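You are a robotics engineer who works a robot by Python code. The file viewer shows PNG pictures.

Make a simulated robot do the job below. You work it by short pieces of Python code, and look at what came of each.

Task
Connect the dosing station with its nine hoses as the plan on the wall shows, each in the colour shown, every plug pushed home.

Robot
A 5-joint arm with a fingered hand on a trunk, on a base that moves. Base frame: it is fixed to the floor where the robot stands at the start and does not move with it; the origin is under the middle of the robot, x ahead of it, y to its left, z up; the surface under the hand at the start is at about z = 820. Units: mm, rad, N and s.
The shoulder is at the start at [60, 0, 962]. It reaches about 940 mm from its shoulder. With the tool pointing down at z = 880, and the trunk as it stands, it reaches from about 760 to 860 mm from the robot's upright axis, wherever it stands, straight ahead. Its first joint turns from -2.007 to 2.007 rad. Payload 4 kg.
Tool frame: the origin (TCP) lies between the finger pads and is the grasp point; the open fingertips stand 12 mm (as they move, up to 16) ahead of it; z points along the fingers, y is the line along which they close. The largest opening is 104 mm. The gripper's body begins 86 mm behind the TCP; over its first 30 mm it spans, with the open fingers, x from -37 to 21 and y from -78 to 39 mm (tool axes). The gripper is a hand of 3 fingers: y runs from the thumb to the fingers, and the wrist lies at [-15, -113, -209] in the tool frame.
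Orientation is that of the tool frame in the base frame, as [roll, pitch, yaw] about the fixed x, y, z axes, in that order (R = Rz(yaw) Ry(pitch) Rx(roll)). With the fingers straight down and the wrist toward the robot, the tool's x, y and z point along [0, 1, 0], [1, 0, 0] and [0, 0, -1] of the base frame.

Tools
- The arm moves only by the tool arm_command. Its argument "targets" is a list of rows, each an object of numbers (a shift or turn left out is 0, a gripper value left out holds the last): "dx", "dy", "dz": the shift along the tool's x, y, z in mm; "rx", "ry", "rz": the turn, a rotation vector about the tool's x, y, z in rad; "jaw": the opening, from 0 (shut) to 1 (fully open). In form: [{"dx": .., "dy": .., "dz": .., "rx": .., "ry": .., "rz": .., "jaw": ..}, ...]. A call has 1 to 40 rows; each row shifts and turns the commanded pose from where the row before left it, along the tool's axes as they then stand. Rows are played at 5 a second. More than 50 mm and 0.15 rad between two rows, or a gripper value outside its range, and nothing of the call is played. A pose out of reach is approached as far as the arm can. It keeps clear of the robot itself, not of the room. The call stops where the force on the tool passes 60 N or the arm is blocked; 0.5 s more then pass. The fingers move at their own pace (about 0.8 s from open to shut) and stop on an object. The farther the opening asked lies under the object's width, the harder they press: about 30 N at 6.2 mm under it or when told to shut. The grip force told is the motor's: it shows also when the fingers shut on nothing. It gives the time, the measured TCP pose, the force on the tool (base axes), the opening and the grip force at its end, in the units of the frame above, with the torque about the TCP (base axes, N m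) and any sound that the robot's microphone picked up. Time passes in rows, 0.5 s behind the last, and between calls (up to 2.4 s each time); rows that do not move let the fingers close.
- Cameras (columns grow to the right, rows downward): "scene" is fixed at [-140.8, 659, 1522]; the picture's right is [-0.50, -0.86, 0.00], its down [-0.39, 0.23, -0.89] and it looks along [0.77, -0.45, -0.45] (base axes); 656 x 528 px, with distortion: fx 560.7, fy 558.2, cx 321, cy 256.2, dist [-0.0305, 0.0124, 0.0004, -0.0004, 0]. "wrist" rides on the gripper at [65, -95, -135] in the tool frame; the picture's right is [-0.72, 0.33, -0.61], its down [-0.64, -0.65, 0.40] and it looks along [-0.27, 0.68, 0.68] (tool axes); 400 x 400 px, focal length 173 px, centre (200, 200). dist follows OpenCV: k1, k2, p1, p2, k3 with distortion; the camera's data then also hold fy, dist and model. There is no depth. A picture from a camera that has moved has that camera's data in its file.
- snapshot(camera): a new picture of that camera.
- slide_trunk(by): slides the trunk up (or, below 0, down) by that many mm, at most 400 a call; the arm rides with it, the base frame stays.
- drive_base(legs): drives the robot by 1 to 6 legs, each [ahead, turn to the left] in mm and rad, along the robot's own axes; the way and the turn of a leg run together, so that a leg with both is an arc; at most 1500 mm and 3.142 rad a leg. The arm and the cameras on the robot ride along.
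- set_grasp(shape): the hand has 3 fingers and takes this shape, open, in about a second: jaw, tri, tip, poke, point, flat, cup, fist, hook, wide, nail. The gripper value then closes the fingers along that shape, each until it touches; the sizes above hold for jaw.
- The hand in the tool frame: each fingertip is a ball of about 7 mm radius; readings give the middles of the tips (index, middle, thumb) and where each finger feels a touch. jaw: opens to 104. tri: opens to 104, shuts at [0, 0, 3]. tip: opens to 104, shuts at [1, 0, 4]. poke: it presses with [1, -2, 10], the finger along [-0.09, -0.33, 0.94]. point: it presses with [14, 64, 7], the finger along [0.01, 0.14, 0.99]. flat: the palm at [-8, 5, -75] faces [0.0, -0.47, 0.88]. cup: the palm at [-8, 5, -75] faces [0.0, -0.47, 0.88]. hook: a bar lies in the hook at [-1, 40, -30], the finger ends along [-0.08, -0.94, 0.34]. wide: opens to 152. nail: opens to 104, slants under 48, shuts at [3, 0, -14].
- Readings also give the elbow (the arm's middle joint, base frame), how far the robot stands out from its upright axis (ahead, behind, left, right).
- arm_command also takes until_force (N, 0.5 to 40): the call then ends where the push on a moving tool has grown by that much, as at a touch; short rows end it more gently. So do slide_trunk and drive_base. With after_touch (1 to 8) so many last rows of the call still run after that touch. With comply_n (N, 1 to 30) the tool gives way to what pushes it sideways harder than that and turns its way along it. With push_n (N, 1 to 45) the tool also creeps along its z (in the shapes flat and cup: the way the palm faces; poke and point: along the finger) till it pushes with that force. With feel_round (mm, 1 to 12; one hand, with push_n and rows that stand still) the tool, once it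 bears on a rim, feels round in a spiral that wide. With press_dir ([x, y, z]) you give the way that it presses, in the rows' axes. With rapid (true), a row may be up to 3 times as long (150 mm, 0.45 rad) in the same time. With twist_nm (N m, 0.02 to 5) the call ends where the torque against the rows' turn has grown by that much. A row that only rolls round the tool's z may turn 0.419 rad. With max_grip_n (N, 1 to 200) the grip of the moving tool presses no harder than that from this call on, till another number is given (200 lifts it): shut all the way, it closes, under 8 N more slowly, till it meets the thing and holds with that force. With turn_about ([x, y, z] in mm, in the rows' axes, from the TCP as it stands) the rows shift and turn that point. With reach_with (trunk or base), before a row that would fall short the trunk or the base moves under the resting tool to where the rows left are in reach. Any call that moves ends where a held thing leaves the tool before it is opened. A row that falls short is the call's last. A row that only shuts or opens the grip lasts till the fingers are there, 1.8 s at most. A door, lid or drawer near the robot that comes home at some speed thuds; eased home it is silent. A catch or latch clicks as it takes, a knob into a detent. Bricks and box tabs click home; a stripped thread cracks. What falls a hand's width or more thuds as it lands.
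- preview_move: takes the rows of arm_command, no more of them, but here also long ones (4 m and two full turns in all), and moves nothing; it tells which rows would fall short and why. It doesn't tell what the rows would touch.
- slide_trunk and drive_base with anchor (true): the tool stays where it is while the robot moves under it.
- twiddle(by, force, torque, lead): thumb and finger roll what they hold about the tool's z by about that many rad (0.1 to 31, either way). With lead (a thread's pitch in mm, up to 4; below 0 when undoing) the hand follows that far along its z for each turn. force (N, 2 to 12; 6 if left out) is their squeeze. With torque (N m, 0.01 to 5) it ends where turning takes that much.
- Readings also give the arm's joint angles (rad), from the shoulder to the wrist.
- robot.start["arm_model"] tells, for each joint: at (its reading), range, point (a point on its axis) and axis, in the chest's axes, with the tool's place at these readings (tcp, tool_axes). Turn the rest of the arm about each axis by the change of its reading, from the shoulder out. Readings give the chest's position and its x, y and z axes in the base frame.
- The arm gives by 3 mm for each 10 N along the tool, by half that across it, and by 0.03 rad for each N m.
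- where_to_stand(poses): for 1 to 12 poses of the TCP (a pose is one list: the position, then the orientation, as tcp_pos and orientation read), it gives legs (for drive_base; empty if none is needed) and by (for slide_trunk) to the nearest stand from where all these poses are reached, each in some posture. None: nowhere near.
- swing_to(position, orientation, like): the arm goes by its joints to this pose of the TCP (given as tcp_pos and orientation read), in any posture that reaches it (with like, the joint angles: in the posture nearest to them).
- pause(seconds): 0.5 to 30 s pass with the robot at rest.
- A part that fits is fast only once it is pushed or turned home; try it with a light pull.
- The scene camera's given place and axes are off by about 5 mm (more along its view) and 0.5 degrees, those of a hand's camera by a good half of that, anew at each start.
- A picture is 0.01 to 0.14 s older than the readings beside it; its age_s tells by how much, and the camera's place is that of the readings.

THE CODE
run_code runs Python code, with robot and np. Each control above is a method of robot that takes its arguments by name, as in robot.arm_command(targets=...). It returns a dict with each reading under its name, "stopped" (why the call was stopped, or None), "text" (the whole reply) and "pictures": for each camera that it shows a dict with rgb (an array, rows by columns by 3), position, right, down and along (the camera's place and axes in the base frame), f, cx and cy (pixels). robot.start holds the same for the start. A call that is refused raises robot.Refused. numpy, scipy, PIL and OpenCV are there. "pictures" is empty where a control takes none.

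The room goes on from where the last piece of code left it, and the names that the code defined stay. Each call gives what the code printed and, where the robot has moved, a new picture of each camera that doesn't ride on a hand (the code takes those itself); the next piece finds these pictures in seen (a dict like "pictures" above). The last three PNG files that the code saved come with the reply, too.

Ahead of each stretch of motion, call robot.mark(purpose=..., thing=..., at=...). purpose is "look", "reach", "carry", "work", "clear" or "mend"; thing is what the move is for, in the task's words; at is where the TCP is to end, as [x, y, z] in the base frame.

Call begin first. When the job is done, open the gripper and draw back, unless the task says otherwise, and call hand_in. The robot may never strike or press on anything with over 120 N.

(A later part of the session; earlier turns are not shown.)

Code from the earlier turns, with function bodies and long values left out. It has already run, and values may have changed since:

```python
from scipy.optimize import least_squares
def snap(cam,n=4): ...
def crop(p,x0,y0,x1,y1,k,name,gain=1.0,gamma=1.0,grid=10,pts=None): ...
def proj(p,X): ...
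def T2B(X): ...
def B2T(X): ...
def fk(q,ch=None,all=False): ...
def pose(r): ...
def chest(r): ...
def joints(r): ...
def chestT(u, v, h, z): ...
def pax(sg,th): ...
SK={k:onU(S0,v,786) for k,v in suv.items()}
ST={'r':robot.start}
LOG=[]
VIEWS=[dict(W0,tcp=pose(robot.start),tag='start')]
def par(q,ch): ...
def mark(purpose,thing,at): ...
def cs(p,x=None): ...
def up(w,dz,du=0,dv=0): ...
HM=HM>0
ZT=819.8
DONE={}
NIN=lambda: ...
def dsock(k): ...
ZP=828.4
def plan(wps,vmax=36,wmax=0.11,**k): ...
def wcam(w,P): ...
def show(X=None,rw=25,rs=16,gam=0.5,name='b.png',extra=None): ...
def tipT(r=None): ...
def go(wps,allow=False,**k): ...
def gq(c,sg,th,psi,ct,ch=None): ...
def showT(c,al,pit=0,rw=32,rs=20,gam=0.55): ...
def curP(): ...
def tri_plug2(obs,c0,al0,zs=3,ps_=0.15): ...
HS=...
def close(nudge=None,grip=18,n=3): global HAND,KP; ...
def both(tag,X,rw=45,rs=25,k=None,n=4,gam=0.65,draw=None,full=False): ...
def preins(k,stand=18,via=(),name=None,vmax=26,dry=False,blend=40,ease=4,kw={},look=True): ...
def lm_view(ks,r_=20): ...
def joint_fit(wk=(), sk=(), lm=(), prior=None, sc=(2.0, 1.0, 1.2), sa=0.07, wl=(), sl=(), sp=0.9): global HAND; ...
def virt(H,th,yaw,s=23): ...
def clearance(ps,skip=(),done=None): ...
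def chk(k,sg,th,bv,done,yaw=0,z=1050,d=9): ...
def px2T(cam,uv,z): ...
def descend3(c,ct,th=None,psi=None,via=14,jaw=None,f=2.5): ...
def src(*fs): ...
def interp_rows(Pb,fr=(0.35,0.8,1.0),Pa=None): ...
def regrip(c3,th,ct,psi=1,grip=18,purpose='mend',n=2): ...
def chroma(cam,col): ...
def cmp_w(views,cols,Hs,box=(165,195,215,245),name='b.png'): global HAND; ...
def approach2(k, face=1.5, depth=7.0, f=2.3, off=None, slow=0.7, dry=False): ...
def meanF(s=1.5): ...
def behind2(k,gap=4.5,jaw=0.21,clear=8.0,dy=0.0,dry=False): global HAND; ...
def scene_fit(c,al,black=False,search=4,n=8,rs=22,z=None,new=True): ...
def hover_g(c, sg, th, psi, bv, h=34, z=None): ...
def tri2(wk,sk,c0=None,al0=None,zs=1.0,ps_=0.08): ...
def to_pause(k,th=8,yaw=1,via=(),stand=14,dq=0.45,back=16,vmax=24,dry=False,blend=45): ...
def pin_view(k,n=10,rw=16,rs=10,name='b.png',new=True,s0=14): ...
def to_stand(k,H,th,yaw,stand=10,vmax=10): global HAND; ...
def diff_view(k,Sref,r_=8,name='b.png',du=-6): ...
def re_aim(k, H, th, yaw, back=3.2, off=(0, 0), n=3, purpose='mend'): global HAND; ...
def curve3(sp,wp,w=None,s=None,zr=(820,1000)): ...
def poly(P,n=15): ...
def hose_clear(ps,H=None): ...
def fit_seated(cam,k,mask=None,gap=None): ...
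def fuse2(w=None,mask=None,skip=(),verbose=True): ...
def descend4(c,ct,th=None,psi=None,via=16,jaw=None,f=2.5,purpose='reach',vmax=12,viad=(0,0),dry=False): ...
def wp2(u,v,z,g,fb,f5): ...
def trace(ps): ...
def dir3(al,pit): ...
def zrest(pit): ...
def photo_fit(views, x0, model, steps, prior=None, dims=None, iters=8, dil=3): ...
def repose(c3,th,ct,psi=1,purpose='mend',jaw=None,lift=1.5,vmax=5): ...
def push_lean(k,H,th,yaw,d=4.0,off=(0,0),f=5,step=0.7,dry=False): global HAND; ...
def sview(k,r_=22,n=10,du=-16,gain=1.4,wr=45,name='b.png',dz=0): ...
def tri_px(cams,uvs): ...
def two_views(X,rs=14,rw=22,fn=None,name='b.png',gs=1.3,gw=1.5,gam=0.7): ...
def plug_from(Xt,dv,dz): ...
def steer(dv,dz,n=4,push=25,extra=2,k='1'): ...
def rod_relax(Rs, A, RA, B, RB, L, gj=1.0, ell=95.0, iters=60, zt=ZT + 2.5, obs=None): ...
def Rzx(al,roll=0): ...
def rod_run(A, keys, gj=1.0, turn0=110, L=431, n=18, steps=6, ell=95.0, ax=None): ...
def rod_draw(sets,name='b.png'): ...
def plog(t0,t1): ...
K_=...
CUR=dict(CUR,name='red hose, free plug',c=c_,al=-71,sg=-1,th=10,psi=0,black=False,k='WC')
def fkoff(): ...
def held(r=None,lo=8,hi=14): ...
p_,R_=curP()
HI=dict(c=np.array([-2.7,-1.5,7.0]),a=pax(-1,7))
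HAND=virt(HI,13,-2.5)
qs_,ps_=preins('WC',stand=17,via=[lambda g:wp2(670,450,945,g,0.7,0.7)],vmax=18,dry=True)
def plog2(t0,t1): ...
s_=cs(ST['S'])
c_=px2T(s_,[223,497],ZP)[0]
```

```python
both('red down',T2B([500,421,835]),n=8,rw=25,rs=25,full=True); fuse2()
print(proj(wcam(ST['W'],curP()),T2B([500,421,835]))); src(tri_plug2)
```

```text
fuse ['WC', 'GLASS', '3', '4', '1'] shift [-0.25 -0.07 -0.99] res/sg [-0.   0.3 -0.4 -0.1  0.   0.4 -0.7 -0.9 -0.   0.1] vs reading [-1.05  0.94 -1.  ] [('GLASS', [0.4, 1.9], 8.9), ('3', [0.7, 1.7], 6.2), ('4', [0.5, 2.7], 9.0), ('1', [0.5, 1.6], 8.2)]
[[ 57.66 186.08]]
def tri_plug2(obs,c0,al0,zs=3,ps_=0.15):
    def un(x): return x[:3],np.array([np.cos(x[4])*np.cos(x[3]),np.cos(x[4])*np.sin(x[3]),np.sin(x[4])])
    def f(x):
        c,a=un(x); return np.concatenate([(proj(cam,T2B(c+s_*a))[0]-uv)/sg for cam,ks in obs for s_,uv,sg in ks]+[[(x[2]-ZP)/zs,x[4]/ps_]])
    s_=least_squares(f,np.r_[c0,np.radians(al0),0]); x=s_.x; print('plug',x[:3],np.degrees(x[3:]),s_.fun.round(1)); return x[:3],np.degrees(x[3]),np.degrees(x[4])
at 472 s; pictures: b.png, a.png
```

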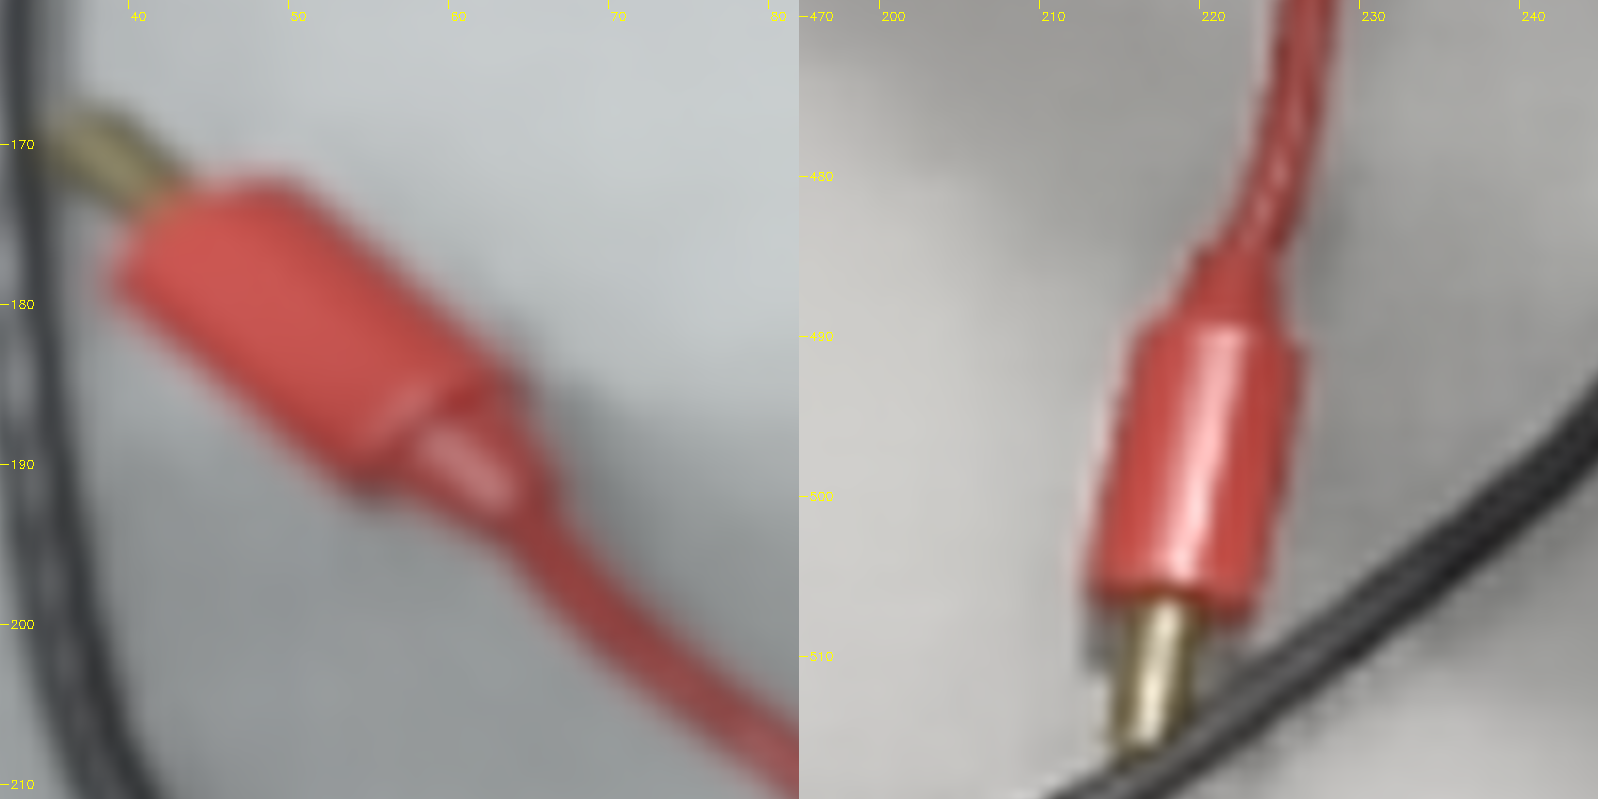

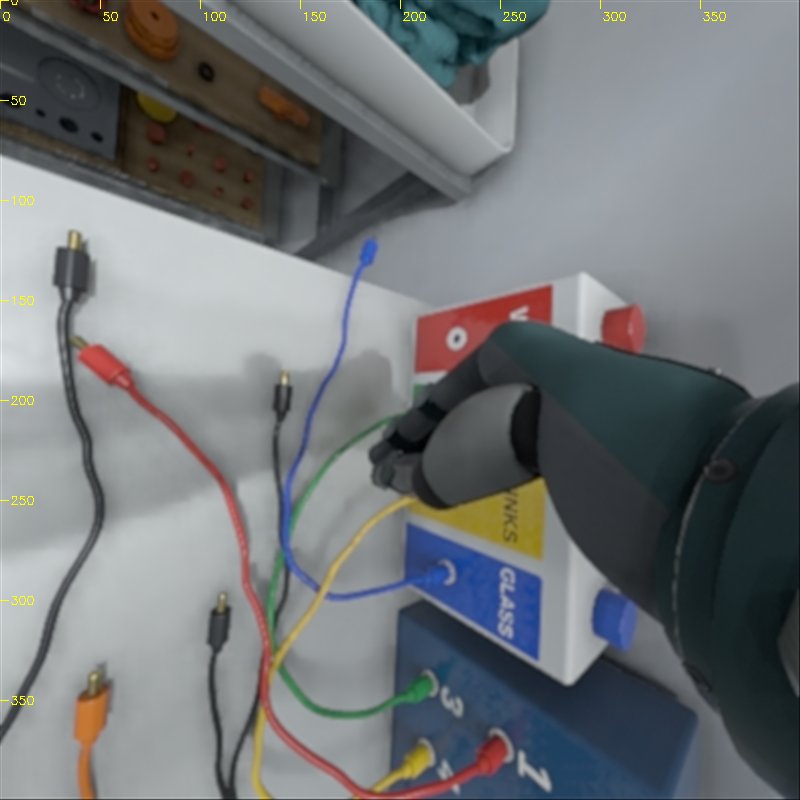

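```python
CUR.update(c=np.array([497,421,835.]),al=135,sg=1)
c3_,al_,pit_=tri2([(23,(36.3,169.2),0.7),(11,(44.7,175.3),0.5),(-11,(59.3,187.7),0.5),(-18.5,(65,193),0.8)],[(23,(216.6,515.8),0.6),(11,(218.1,506.9),0.4),(-11,(221.5,489.8),0.4),(-18.5,(222.5,485),0.6)],zs=20,ps_=2)
ct_=np.array([-2.9,-0.7,3.9])
for bv_ in (227,300,380):
  for psi_ in (-8,0,8):
    ch_=chestT(99,bv_,90.3,1049.6); q_,e_,a_=gq(c3_,1,3+pit_,psi_,ct_,ch_); p_,R_=fk(q_,ch_); X_=B2T(p_+HS[:,:3]@R_.T); lo_=X_[:,2]-HS[:,3]-ZT
    print(bv_,psi_,round(a_,1),round(e_,2),q_.round(2),'low',lo_.min().round(1),lo_.argmin())
print(HS)
```

```text
plug [493.9  425.52 834.56] [135.87 -22.19] [ 0.8  0.6 -0.   1.8 -1.   0.6 -1.8 -1.3 -0.2 -1.9 -0.1 -2.  -1.4  2.4 -1.   1.1  0.3 -0.2]
227 -8 139.2 0.0 [ 1.21  0.31  2.41 -0.17 -0.62] low 2.9 0
227 0 134.1 0.0 [ 1.22  0.31  2.49 -0.38 -0.52] low 4.7 0
227 8 130.6 0.69 [ 1.23  0.33  2.57 -0.6  -0.45] low 4.9 8
300 -8 129.3 0.0 [ 1.38  0.27  2.47 -0.19 -0.62] low 2.9 0
300 0 124.2 0.0 [ 1.39  0.28  2.55 -0.4  -0.52] low 4.7 0
300 8 120.6 14.21 [ 1.4   0.31  2.57 -0.53 -0.45] low 4.7 8
380 -8 117.8 0.0 [ 1.58  0.27  2.49 -0.2  -0.62] low 2.9 0
380 0 112.7 0.29 [ 1.59  0.27  2.57 -0.41 -0.52] low 4.7 0
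380 8 109.1 17.96 [ 1.6   0.31  2.57 -0.51 -0.45] low 4.8 8
[[   6.     13.      4.      7.  ]
 [ -11.2    13.      4.      7.  ]
 [   7.     24.    -14.      9.  ]
 [ -12.     24.    -14.      9.  ]
 [   9.     38.    -32.     10.  ]
 [ -13.     38.    -32.     10.  ]
 [  12.     30.    -72.     12.  ]
 [ -15.     30.    -72.     13.  ]
 [   0.    -13.      3.      8.  ]
 [   0.    -26.    -17.     10.  ]
 [   4.    -33.    -40.     12.  ]
 [   4.    -25.    -65.     19.  ]
 [  -8.    -10.   -100.     23.  ]
 [  -8.    -30.   -112.     24.  ]
 [  -8.     15.    -88.     21.  ]
 [ -15.   -113.   -209.     42.  ]
 [  67.4  -101.   -141.     15.  ]
 [  40.    -92.   -146.      8.  ]
 [  14.91  -86.43 -173.26    3.  ]
 [  13.89  -80.21 -177.92    3.  ]
 [  10.89  -74.43 -182.26    3.  ]
 [   6.12  -69.46 -185.99    3.  ]
 [  -0.09  -65.64 -188.85    3.  ]
 [  -7.33  -63.24 -190.64    3.  ]
 [ -15.09  -62.43 -191.26    3.  ]
 [ -22.86  -63.24 -190.64    3.  ]
 [ -30.09  -65.64 -188.85    3.  ]
 [ -36.31  -69.46 -185.99    3.  ]
 [ -41.07  -74.43 -182.26    3.  ]
 [ -44.07  -80.21 -177.92    3.  ]
 [ -45.09  -86.43 -173.26    3.  ]
 [ -44.07  -92.64 -168.6     3.  ]
 [ -41.07  -98.43 -164.26    3.  ]
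 [ -36.31 -103.4  -160.53    3.  ]
 [ -30.09 -107.21 -157.67    3.  ]
 [ -22.86 -109.61 -155.87    3.  ]
 [ -15.09 -110.43 -155.26    3.  ]
 [  -7.33 -109.61 -155.87    3.  ]
 [  -0.09 -107.21 -157.67    3.  ]
 [   6.12 -103.4  -160.53    3.  ]
 [  10.89  -98.43 -164.26    3.  ]
 [  13.89  -92.64 -168.6     3.  ]
 [  14.91  -65.43 -145.26    3.  ]
 [  13.89  -59.21 -149.92    3.  ]
 [  10.89  -53.43 -154.26    3.  ]
 [   6.12  -48.46 -157.99    3.  ]
 [  -0.09  -44.64 -160.85    3.  ]
 [  -7.33  -42.24 -162.64    3.  ]
 [ -15.09  -41.43 -163.26    3.  ]
 [ -22.86  -42.24 -162.64    3.  ]
 [ -30.09  -44.64 -160.85    3.  ]
 [ -36.31  -48.46 -157.99    3.  ]
 [ -41.07  -53.43 -154.26    3.  ]
 [ -44.07  -59.21 -149.92    3.  ]
 [ -45.09  -65.43 -145.26    3.  ]
 [ -44.07  -71.64 -140.6     3.  ]
 [ -41.07  -77.43 -136.26    3.  ]
 [ -36.31  -82.4  -132.53    3.  ]
 [ -30.09  -86.21 -129.67    3.  ]
 [ -22.86  -88.61 -127.87    3.  ]
 [ -15.09  -89.43 -127.26    3.  ]
 [  -7.33  -88.61 -127.87    3.  ]
 [  -0.09  -86.21 -129.67    3.  ]
 [   6.12  -82.4  -132.53    3.  ]
 [  10.89  -77.43 -136.26    3.  ]
 [  13.89  -71.64 -140.6     3.  ]
 [   8.91  -55.83 -132.46    3.  ]
 [   8.09  -50.86 -136.18    3.  ]
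 [   5.69  -46.23 -139.66    3.  ]
 [   1.88  -42.25 -142.64    3.  ]
 [  -3.09  -39.2  -144.93    3.  ]
 [  -8.88  -37.28 -146.37    3.  ]
 [ -15.09  -36.63 -146.86    3.  ]
 [ -21.3   -37.28 -146.37    3.  ]
 [ -27.09  -39.2  -144.93    3.  ]
 [ -32.06  -42.25 -142.64    3.  ]
 [ -35.88  -46.23 -139.66    3.  ]
 [ -38.27  -50.86 -136.18    3.  ]
 [ -39.09  -55.83 -132.46    3.  ]
 [ -38.27  -60.8  -128.73    3.  ]
 [ -35.88  -65.43 -125.26    3.  ]
 [ -32.06  -69.4  -122.27    3.  ]
 [ -27.09  -72.45 -119.99    3.  ]
 [ -21.3   -74.37 -118.55    3.  ]
 [ -15.09  -75.03 -118.06    3.  ]
 [  -8.88  -74.37 -118.55    3.  ]
 [  -3.09  -72.45 -119.99    3.  ]
 [   1.88  -69.4  -122.27    3.  ]
 [   5.69  -65.43 -125.26    3.  ]
 [   8.09  -60.8  -128.73    3.  ]]
at 472 s; pictures: b.png
```

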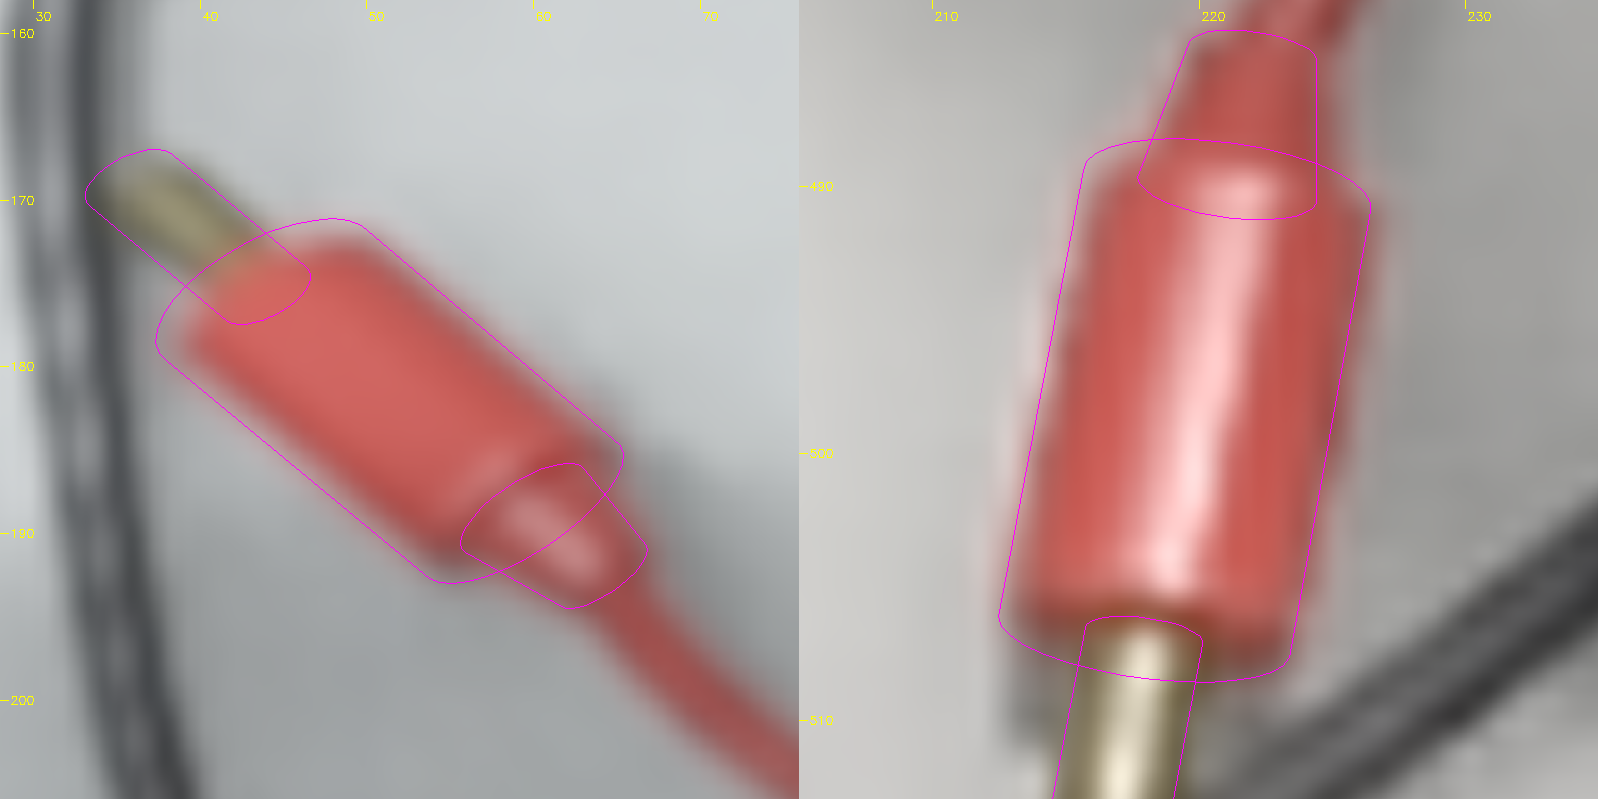

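```python
CUR.update(name='red hose, free plug',c=c3_,al=al_,sg=1,th=4+pit_,psi=-5,black=False)
ch_=chest(ST['r']); q_,e_,a_=gq(c3_,1,CUR['th'],-5,ct_,ch_); g_=par(q_,ch_); print(a_,q_)
R_=fk(q_,ch_)[1]; zt_=B2T(R_[:,2]); print(zt_)
gh_=up(g_,32,-0.5*32*zt_[0],-0.5*32*zt_[1])
qs_,ps_=plan([wp2(560,395,935,gh_,0.6,0.6),gh_],vmax=26,blend=40,ease=3); print(len(qs_),clearance(ps_))
mark('mend','red hose, free plug',g_[:3])
r_=go([wp2(560,395,935,gh_,0.6,0.6),gh_],jaw=0.22,vmax=26,blend=40,ease=3)
both('hover',T2B(c3_),n=8,rw=26,rs=20); fuse2(mask=HM); print(fkoff())
```

```text
135.95364951599944 [ 1.21  0.31  2.43 -0.23 -0.56]
[ 0.17 -0.28 -0.95]
10 {}
10 rows max 24.6 0.041 every row is in reach
t 474.8 stop None tcpT [489.53 432.5  868.3 ] F_T [0.03 0.2  0.  ] Tq [-0.03 -0.04  0.01] w 23.7 gf 0.1 tips [[5.9, 17.5, 4.0], [-11.0, 17.0, 3.7], [0.1, -19.3, 2.9]] q [ 1.2   0.21  2.43 -0.13 -0.56] base [ 99.39 226.97] 90.3 cz 1049.6 {"joints allow a turn about the tool's z of": [0.0, 0.0]}
  err [ 0.5  -0.88 -0.99] [ 0.4 -2.7  3.5]
fuse ['GLASS'] shift [-0.22 -0.35 -0.29] res/sg [-0.6  0.6] vs reading [-0.03  0.18  0.25] [('GLASS', [1.3, 1.0], 10.0)]
[-0.75 -0.94 -0.69]
at 475 s; pictures: scene, b.png
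```

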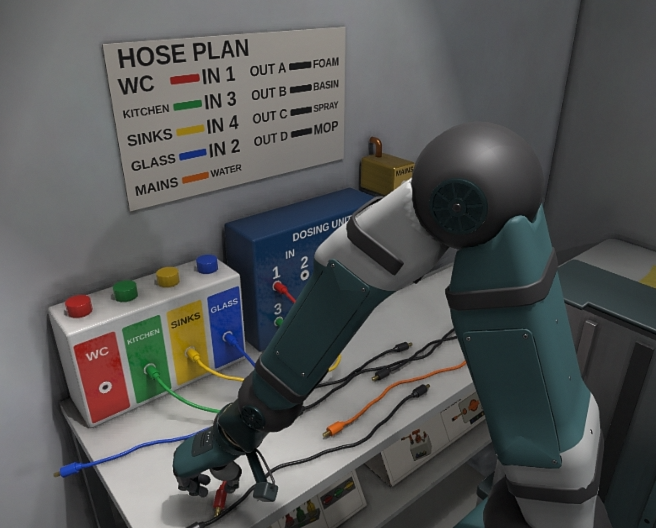

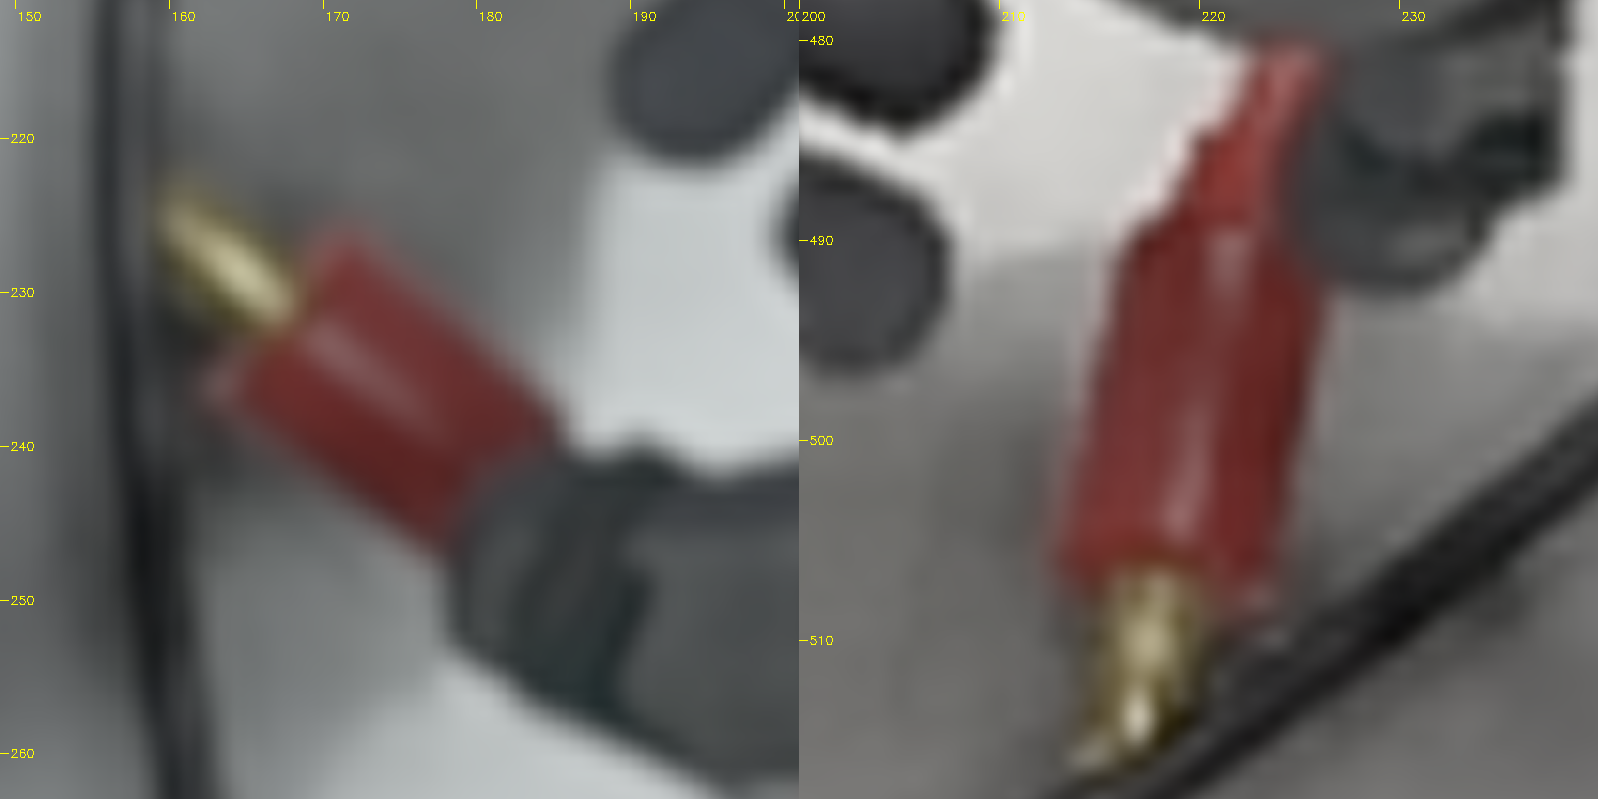

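```python
wprev_=[v for v in VIEWS if v.get('tag')=='red down'][-1] if isinstance(VIEWS,list) else VIEWS['red down']
obs_=[(wcam(wprev_,wprev_['P']),[(23,(36.3,169.2),0.9),(11,(44.7,175.3),0.7),(-11,(59.3,187.7),0.7)]),
      (wcam(ST['W'],curP()),[(23,(159.8,224.3),0.5),(11,(167.2,231.3),0.3),(-11,(181.4,244.9),0.6)]),
      (cs(ST['S']),[(23,(216.5,515.8),0.6),(11,(218.2,507.0),0.5),(-11,(221.5,489.8),0.5),(-18.5,(222.5,485),0.7)])]
c3_,al_,pit_=tri_plug2(obs_,c3_,al_,zs=20,ps_=2); showT(c3_,al_,pit_,rw=24,rs=18)
tri_plug2(obs_[1:],c3_,al_,zs=20,ps_=2)
```

```text
plug [493.33 425.4  833.64] [133.36 -23.37] [ 0.9  0.3 -0.3  1.2 -2.1  0.8  0.   1.4  1.6  0.7  0.5 -2.9 -0.5 -0.7 -0.2 -0.5  0.   3.1  0.2  1.8  0.3 -0.2]
plug [491.83 425.48 835.3 ] [130.34 -28.35] [-0.3  1.1  1.2  0.5  0.9 -2.5 -0.5 -0.4  0.2 -0.4  1.2  2.6  1.2  1.2  0.3 -0.2]
at 475 s; pictures: b.png
```

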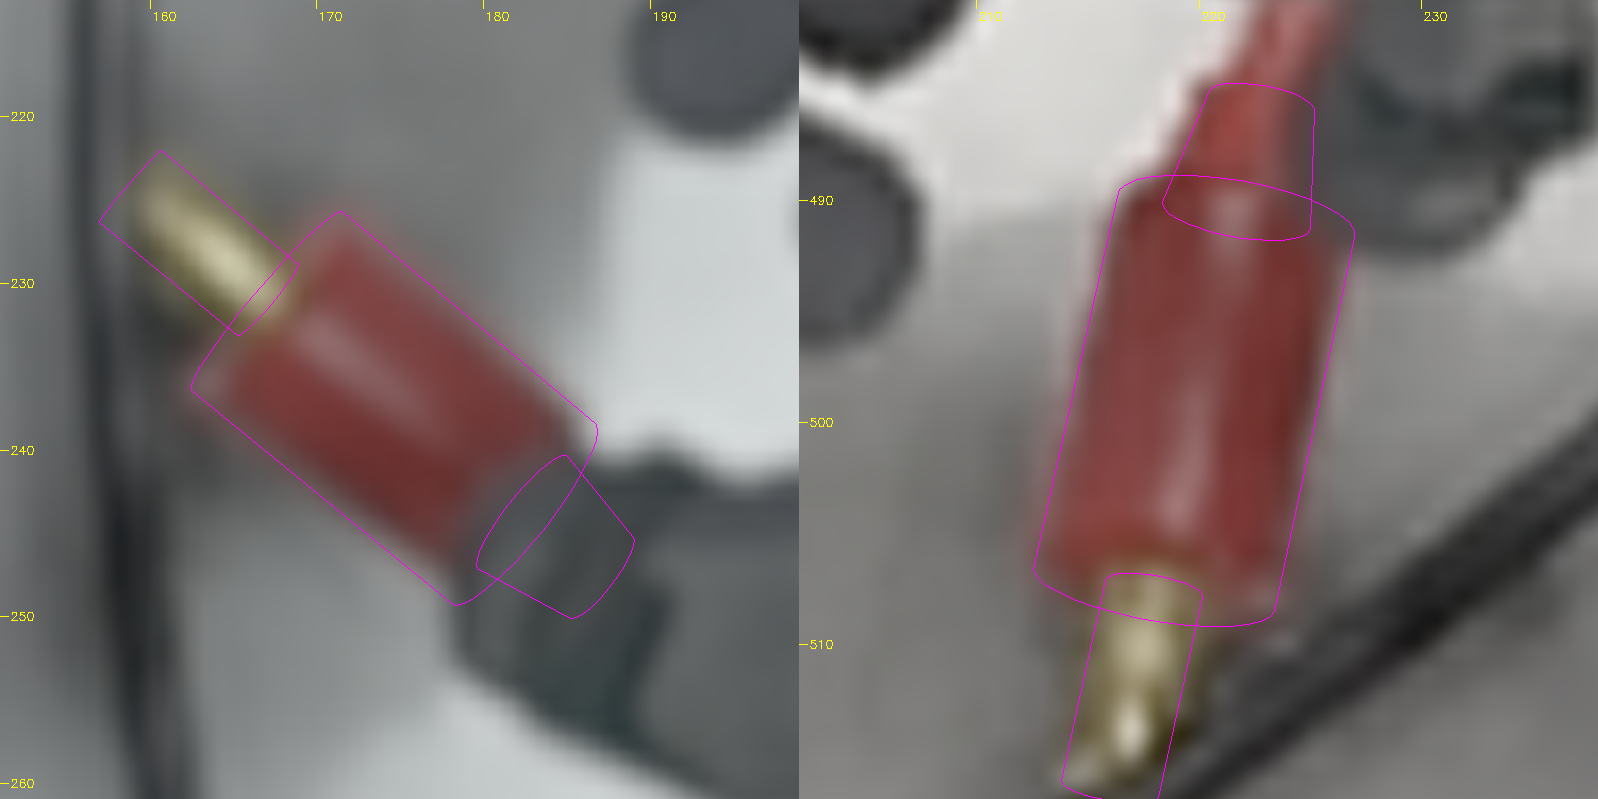

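```python
c3_=np.array([493.0,425.4,833.5]); CUR['al']=133; off_=fkoff()
ct_=np.array([-2.9,-0.7,3.6])
r_=descend4(c3_-off_,ct_,th=-22,psi=-1,via=14,viad=(-2,2),purpose='mend')
p_,R_=curP(); print('true c in tool',R_.T@(T2B(c3_)-p_))
HAND=dict(c=R_.T@(T2B(c3_)-p_),a=R_.T@T2B([np.cos(np.radians(26))*np.cos(np.radians(133)),np.cos(np.radians(26))*np.sin(np.radians(133)),-np.sin(np.radians(26))])); print(HAND); show(rw=28,rs=22)
```

```text
hand yaw 138.2 to [491.23 429.58 836.42] {}
t 477.0 stop None tcpT [492.18 429.36 837.  ] F_T [-0.14 -0.89  0.2 ] Tq [-0.   -0.02  0.01] w 23.7 gf 0.0 tips [[5.9, 17.5, 4.0], [-11.0, 17.0, 3.7], [0.1, -19.3, 2.9]] q [ 1.2   0.31  2.49 -0.38 -0.61] base [ 99.39 226.97] 90.3 cz 1049.6 {"joints allow a turn about the tool's z of": [0.0, 0.0]}
fuse ['GLASS'] shift [-0.23 -0.49 -0.26] res/sg [-0.5  0.8] vs reading [-0.77  0.29 -0.09] [('GLASS', [1.6, 0.9], 10.6)]
plug in tool [-2.64 -0.87  4.02] want [-2.9 -0.7  3.6]
true c in tool [-2.43 -2.05  4.7 ]
{'c': array([-2.43, -2.05,  4.7 ]), 'a': array([0.99, 0.09, 0.07])}
at 477 s; pictures: scene, b.png
```

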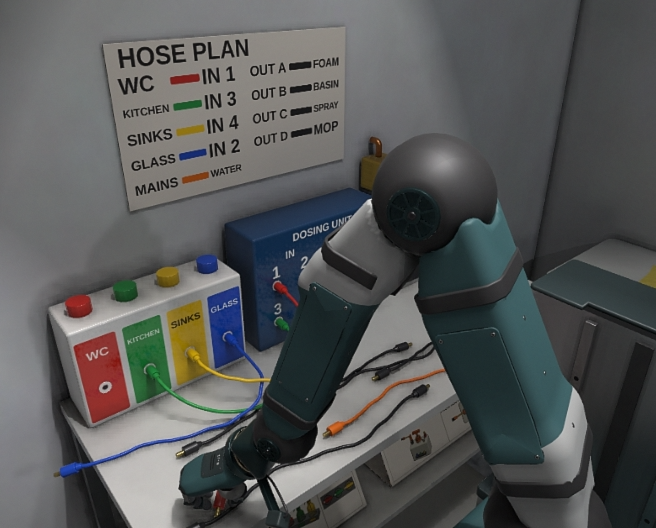

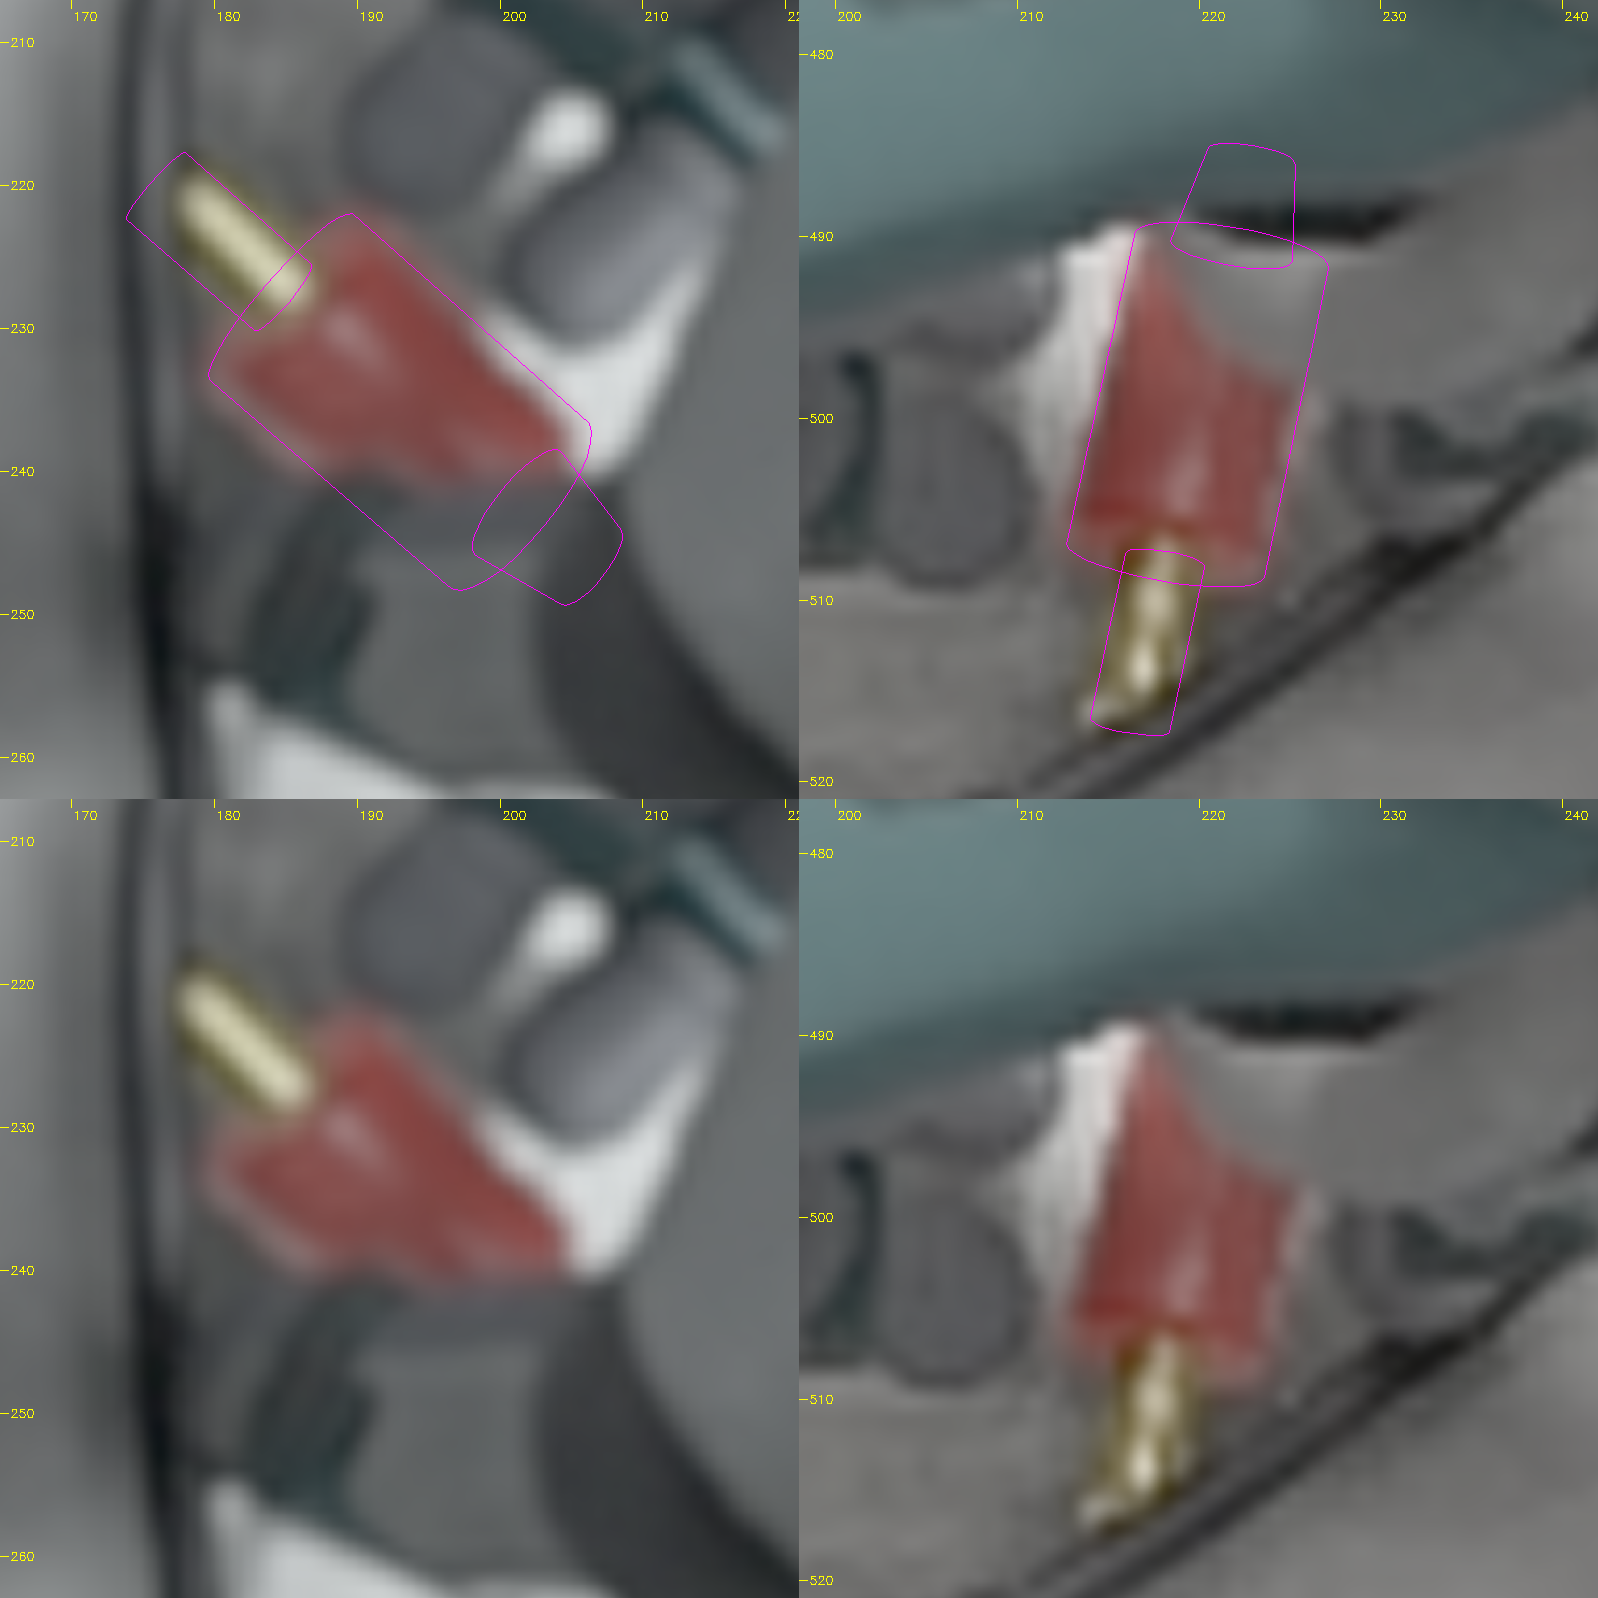

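```python
p_,R_=curP(); nd_=B2T(R_@np.array([0.5,-1.3,1.2])); print(nd_)
CUR['ct']=np.array([-2.9,-0.7,3.6]); th_save=CUR['th']; CUR['th']=4
mark('mend',CUR['name'],p_)
r_=close(nudge=nd_,grip=12,n=2)
def ok_grip(r,lo=8.5,hi=14):
    T=r.get('touch') or [None]; return lo<r['width']<hi and all(t is not None for t in T) and max(t[2] for t in T)<7.8
if ok_grip(r_):
    g0_=par(joints(ST['r']),chest(ST['r'])); mark('carry','red hose, free plug to WC',T2B(SK['WC'])-NIN()*40)
    r_=go([up(g0_,28,10,-3)],vmax=12,ease=2)
p_,R_=pose(ST['r']); both('lift',p_+R_@HAND['c'],n=5); fuse2(mask=HM); show(rw=28,rs=22)
```

```text
[-0.89 -0.98 -1.27]
t 478.7 stop None tcpT [491.1 427.6 836.6] F_T [-1.32  0.    2.5 ] Tq [-0.03  0.02  0.01] w 10.6 gf 12.0 tips [[6.1, 13.2, 3.8], [-12.1, 11.0, 4.6], [0.0, -13.7, 3.1]] q [ 1.21  0.31  2.49 -0.38 -0.61] base [ 99.39 226.97] 90.3 cz 1049.6 {'mean force': [-0.62, -1.01, 1.66], 'touch': [[6.2, 9.5, 4.0], [-10.6, 5.1, 4.6], [-1.4, -8.9, 5.8]], "joints allow a turn about the tool's z of": [0.0, 0.0]}
tips T [496.61 440.18 830.48 508.08 427.25 836.64 482.84 416.53 834.04]
5 rows max 9.3 0.005 every row is in reach
t 480.2 stop None tcpT [499.87 426.75 863.9 ] F_T [ 0.24  0.87 -0.3 ] Tq [ 0.02 -0.   -0.02] w 10.6 gf 11.9 tips [[6.4, 14.0, 4.1], [-12.1, 11.0, 4.6], [0.0, -13.7, 3.1]] q [ 1.22  0.23  2.48 -0.29 -0.6 ] base [ 99.39 226.97] 90.3 cz 1049.6 {'touch': [[5.9, 8.8, 4.8], [-11.1, 5.4, 3.6], [-0.9, -9.3, 5.4]], "joints allow a turn about the tool's z of": [0.0, 0.0]}
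  err [-0.12  0.42 -0.15] [ 7.9 -3.8 -3.5]
fuse ['GLASS'] shift [-0.11 -0.26  0.01] res/sg [-0.1  0.4] vs reading [-0.79 -0.3  -0.08] [('GLASS', [0.8, 0.1], 10.1)]
at 480 s; pictures: scene, b.png
```

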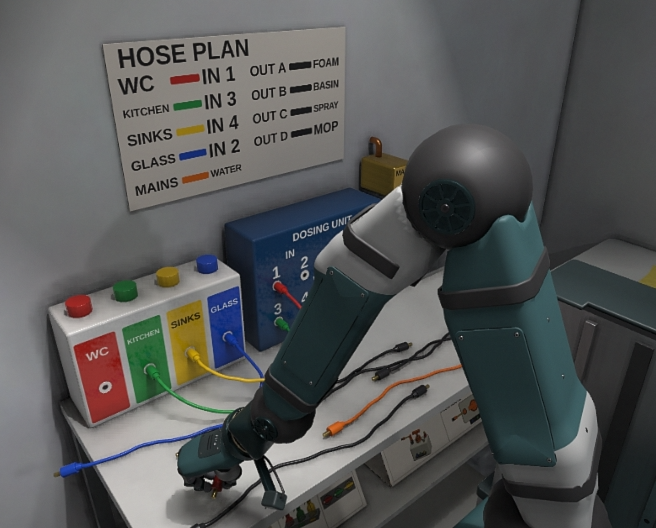

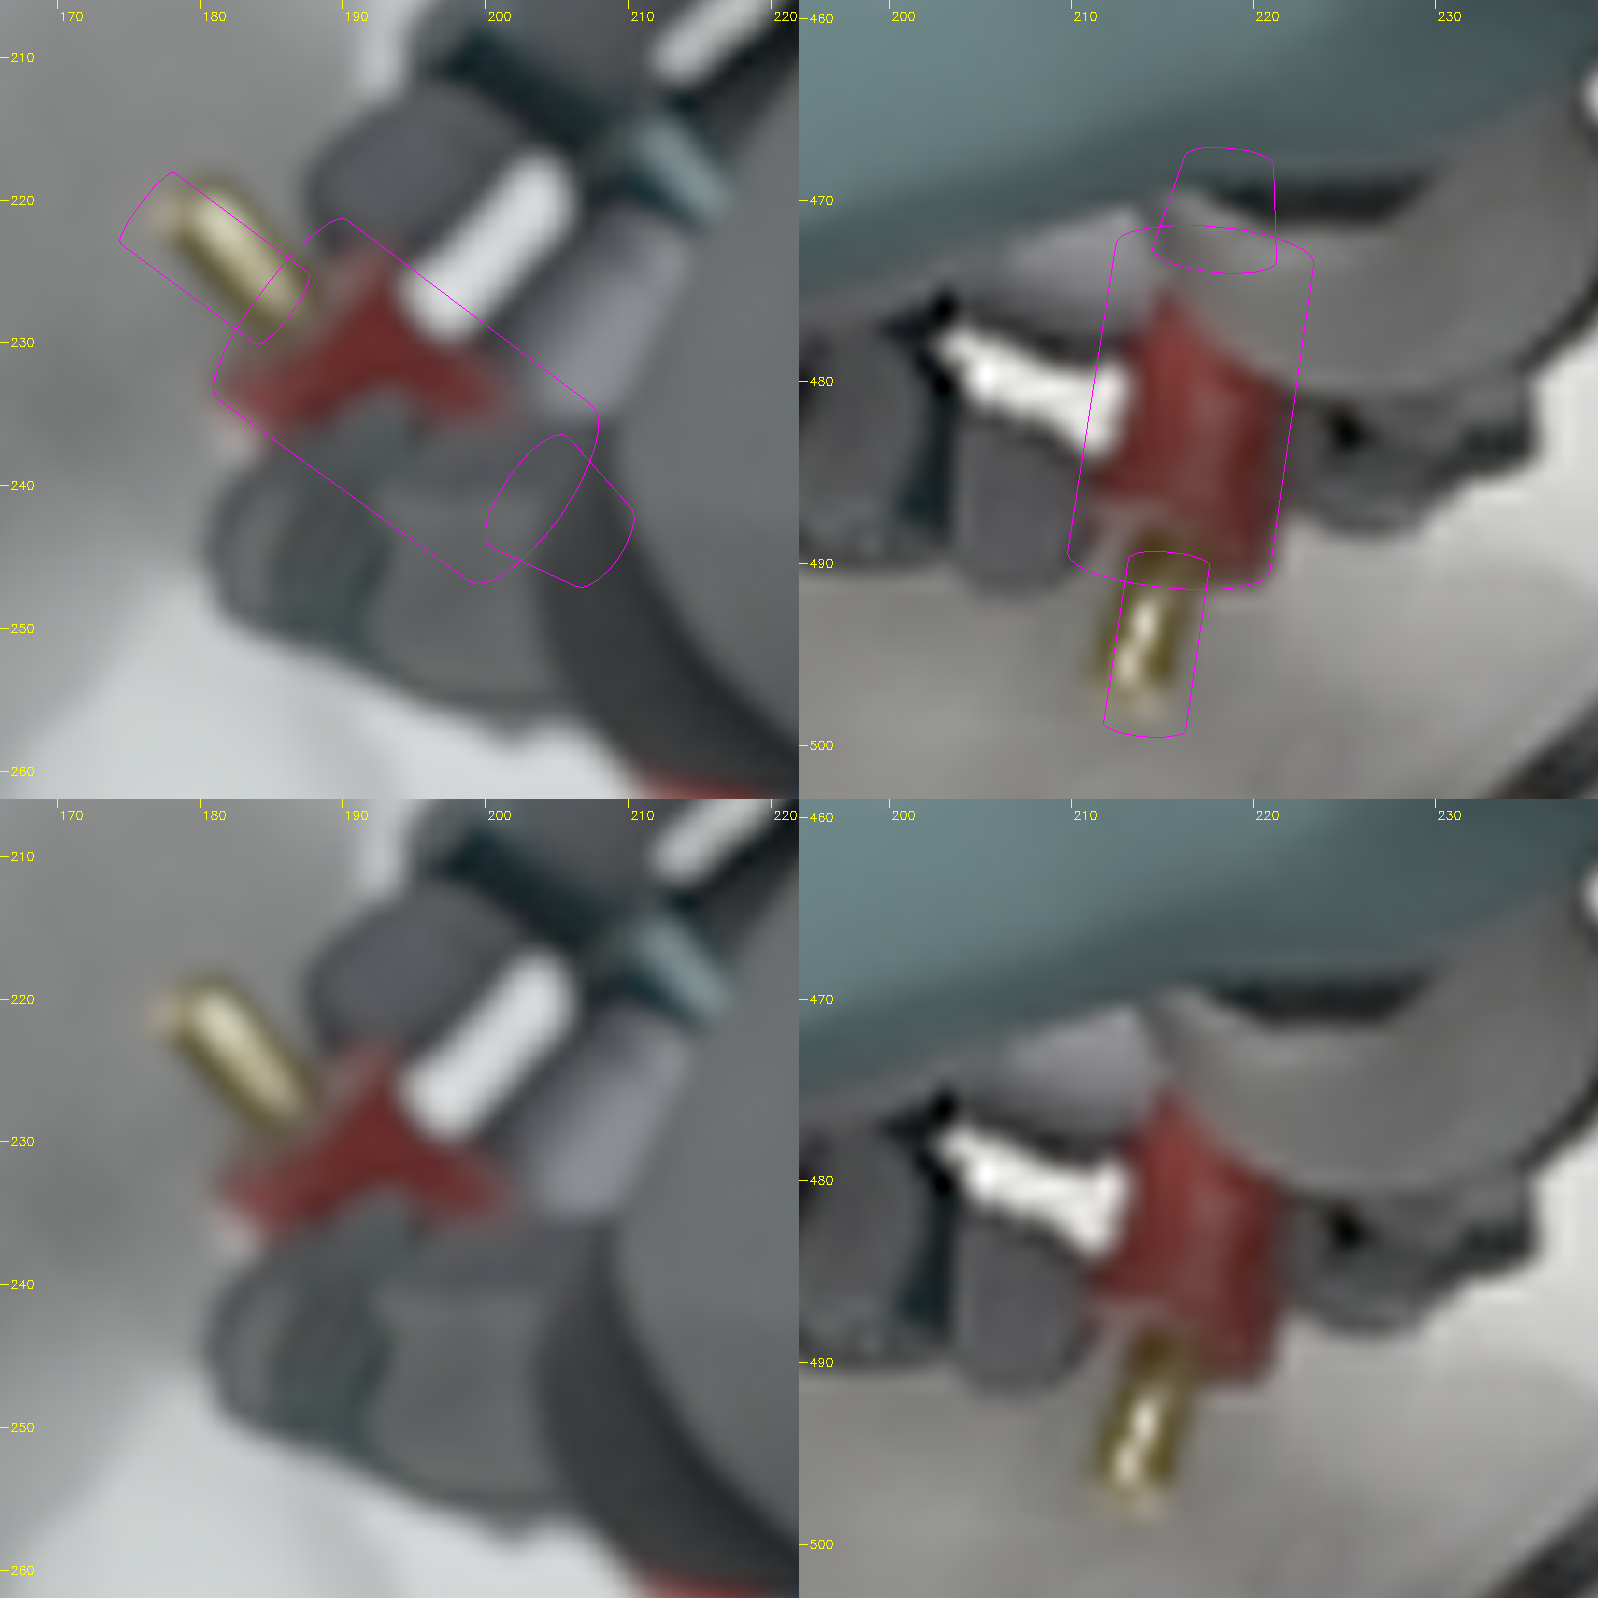

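```python
a0_=np.array([1,0.17,0.05]); pr_=dict(c=np.array([-3.0,-0.6,4.2]),a=a0_/np.linalg.norm(a0_))
out_=joint_fit([(22.5,(179.3,219.8),0.4),(11,(187.3,228.6),0.4)],[(22.5,(213.2,497.3),0.5),(11,(215.3,489.2),0.5)],prior=pr_,sc=(1,0.6,1.2),sa=(0.05,0.08))
print(HAND); show(rw=28,rs=22)
for bv_ in (227,300): chk('WC',1,7,bv_,DONE,yaw=9)
qs_,ps_=to_pause('WC',th=6,yaw=9,via=[lambda g:wp2(560,450,905,g,0.35,0.35),lambda g:wp2(650,480,915,g,0.75,0.8)],dq=0.3,back=14,dry=True)
K_=[(497,426,863,133,0),(560,450,905,100,-8),(650,480,915,50,-20),(715,482,896,15,-30),(745,482,896,0,-35)]
rod_draw([rod_run(SK['1'],K_,1,turn0=-47)],'a.png')
```

```text
Traceback (most recent call last):
  File "code326", line 2, in <module>
    out_=joint_fit([(22.5,(179.3,219.8),0.4),(11,(187.3,228.6),0.4)],[(22.5,(213.2,497.3),0.5),(11,(215.3,489.2),0.5)],prior=pr_,sc=(1,0.6,1.2),sa=(0.05,0.08))
ValueError: too many values to unpack (expected 2)
at 480 s; pictures: none, as the robot has not moved
```

```python
def ih_fit(wk=(),sk=(),wl=(),sl=(),lm=(),prior=None,sc=(1,0.7,1.0),sa=(0.05,0.07),sp=0.9,setH=True):
    # wk/sk: (s,uv,sigma) points of the plug's axis in wrist/scene; wl/sl: (uv,sigma) pixels on the axis line; lm: (k,du,uv,sigma) socket landmarks in the wrist picture
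    global HAND
    pr=prior or HAND; sg=np.sign(pr['a'][0]); W=ST['W']; p0,R=curP(); S=cs(ST['S']); w0=wcam(W,(p0,R))
    def un(x): a=np.array([sg,x[3],x[4]]); return x[:3],a/np.linalg.norm(a),T2B(x[5:8])
    x0=np.r_[pr['c'],pr['a'][1]/abs(pr['a'][0]),pr['a'][2]/abs(pr['a'][0]),0,0,0]
    def line(cam,P,A,uv):
        e=proj(cam,np.array([P-A*10,P+A*20])); d=e[1]-e[0]; d/=np.linalg.norm(d); w=np.array(uv)-e[0]; return d[0]*w[1]-d[1]*w[0]
    def f(x):
        c,a,dp=un(x); o=[(x[:3]-x0[:3])/np.array(sc),(x[3:5]-x0[3:5])/np.array(sa),x[5:]/sp]
        o+=[(proj(w0,p0+R@(c+s*a))[0]-uv)/g for s,uv,g in wk]+[(proj(S,p0+dp+R@(c+s*a))[0]-uv)/g for s,uv,g in sk]
        o+=[[line(w0,p0+R@c,R@a,uv)/g] for uv,g in wl]+[[line(S,p0+dp+R@c,R@a,uv)/g] for uv,g in sl]
        o+=[(proj(w0,T2B(SK[k])+NIN()*du-dp)[0]-uv)/g for k,du,uv,g in lm]
        return np.concatenate(o)
    s_=least_squares(f,x0); c,a,dp=un(s_.x); C=np.linalg.inv(s_.jac.T@s_.jac); Jt=np.array([[0,1,0,23,0,0,0,0],[0,0,1,0,23,0,0,0]])
    print('c',c.round(2),'yaw',round(np.degrees(np.arcsin(a[1])),1),'theta',round(np.degrees(np.arcsin(a[2])),1),'tip',(c+23*a).round(2),'+-',np.sqrt(np.diag(Jt@C@Jt.T)).round(2),'pose shift',s_.x[5:].round(2),'res',s_.fun.round(1))
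    if setH: HAND=dict(c=c,a=a); W['P']=(p0+dp,R)
    return dict(c=c,a=a)
ih_fit([(22.5,(179.3,219.8),0.4),(11,(187.3,228.6),0.4)],[(22.5,(213.2,497.3),0.5),(11,(215.3,489.2),0.5)],prior=pr_,sc=(1,0.6,1.2),sa=(0.05,0.08))
show(rw=28,rs=22)
for bv_ in (227,300): chk('WC',1,7,bv_,DONE,yaw=9)
qs_,ps_=to_pause('WC',th=6,yaw=9,via=[lambda g:wp2(560,450,905,g,0.35,0.35),lambda g:wp2(650,480,915,g,0.75,0.8)],dq=0.3,back=14,dry=True)
K_=[(497,426,863,133,0),(560,450,905,100,-8),(650,480,915,50,-20),(715,482,896,15,-30),(745,482,896,0,-35)]
rod_draw([rod_run(SK['1'],K_,1,turn0=-47)],'a.png')
```

```text
c [-3.61 -1.19  4.56] yaw 8.4 theta 2.3 tip [19.13  2.17  5.47] +- [0.87 1.27] pose shift [-0.65 -0.35 -0.4 ] res [-0.6 -1.   0.3 -0.5 -0.1 -0.7 -0.4 -0.4  0.3  1.3 -0.6 -1.8 -0.6 -0.2  0.  -0.2]
WC 1 [1.33 0.85 1.18 0.92 1.77] roll 38 {'can': (-5.7, 4), 'plug KITCHEN': (8.7, 5)}
WC 1 [1.44 0.81 1.25 0.9  1.66] roll 37 {'can': (-5.7, 4), 'plug KITCHEN': (8.9, 5)}
24 clear {'can': (10.5, 6), 'plug KITCHEN': (13.3, 5)} in {'can': (-9.6, 4), 'cap0': (23.7, 16), 'plug KITCHEN': (8.9, 5)}
[[500, 428, 864, 128], [504, 429, 867, 126], [509, 431, 871, 123], [517, 434, 876, 118], [526, 438, 882, 113], [535, 441, 888, 108], [544, 444, 893, 103], [553, 447, 897, 98], [562, 450, 901, 93], [571, 454, 904, 87], [581, 457, 906, 82], [590, 460, 908, 76], [600, 463, 909, 70], [610, 467, 911, 64], [620, 470, 911, 58], [631, 473, 912, 52], [642, 475, 912, 46], [654, 477, 911, 40], [668, 479, 910, 34], [683, 480, 907, 28], [698, 480, 903, 22], [709, 479, 900, 18], [716, 479, 898, 16], [719, 479, 898, 15]]
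[497. 426. 863. 133.   0.] M(axis,side,up) [ -2. -14.  -5.] F [  12.  -76. -219.]
[560. 450. 905. 100.  -8.] M(axis,side,up) [ -1. -17.  -1.] F [  -2.  -43. -246.]
[650. 480. 915.  50. -20.] M(axis,side,up) [  0. -15.  13.] F [  35. -148. -236.]
[715. 482. 896.  15. -30.] M(axis,side,up) [  0. -12.  27.] F [  39. -288. -200.]
[745. 482. 896.   0. -35.] M(axis,side,up) [  1. -11.  35.] F [  23. -383. -186.]
at 480 s; pictures: b.png, a.png
```

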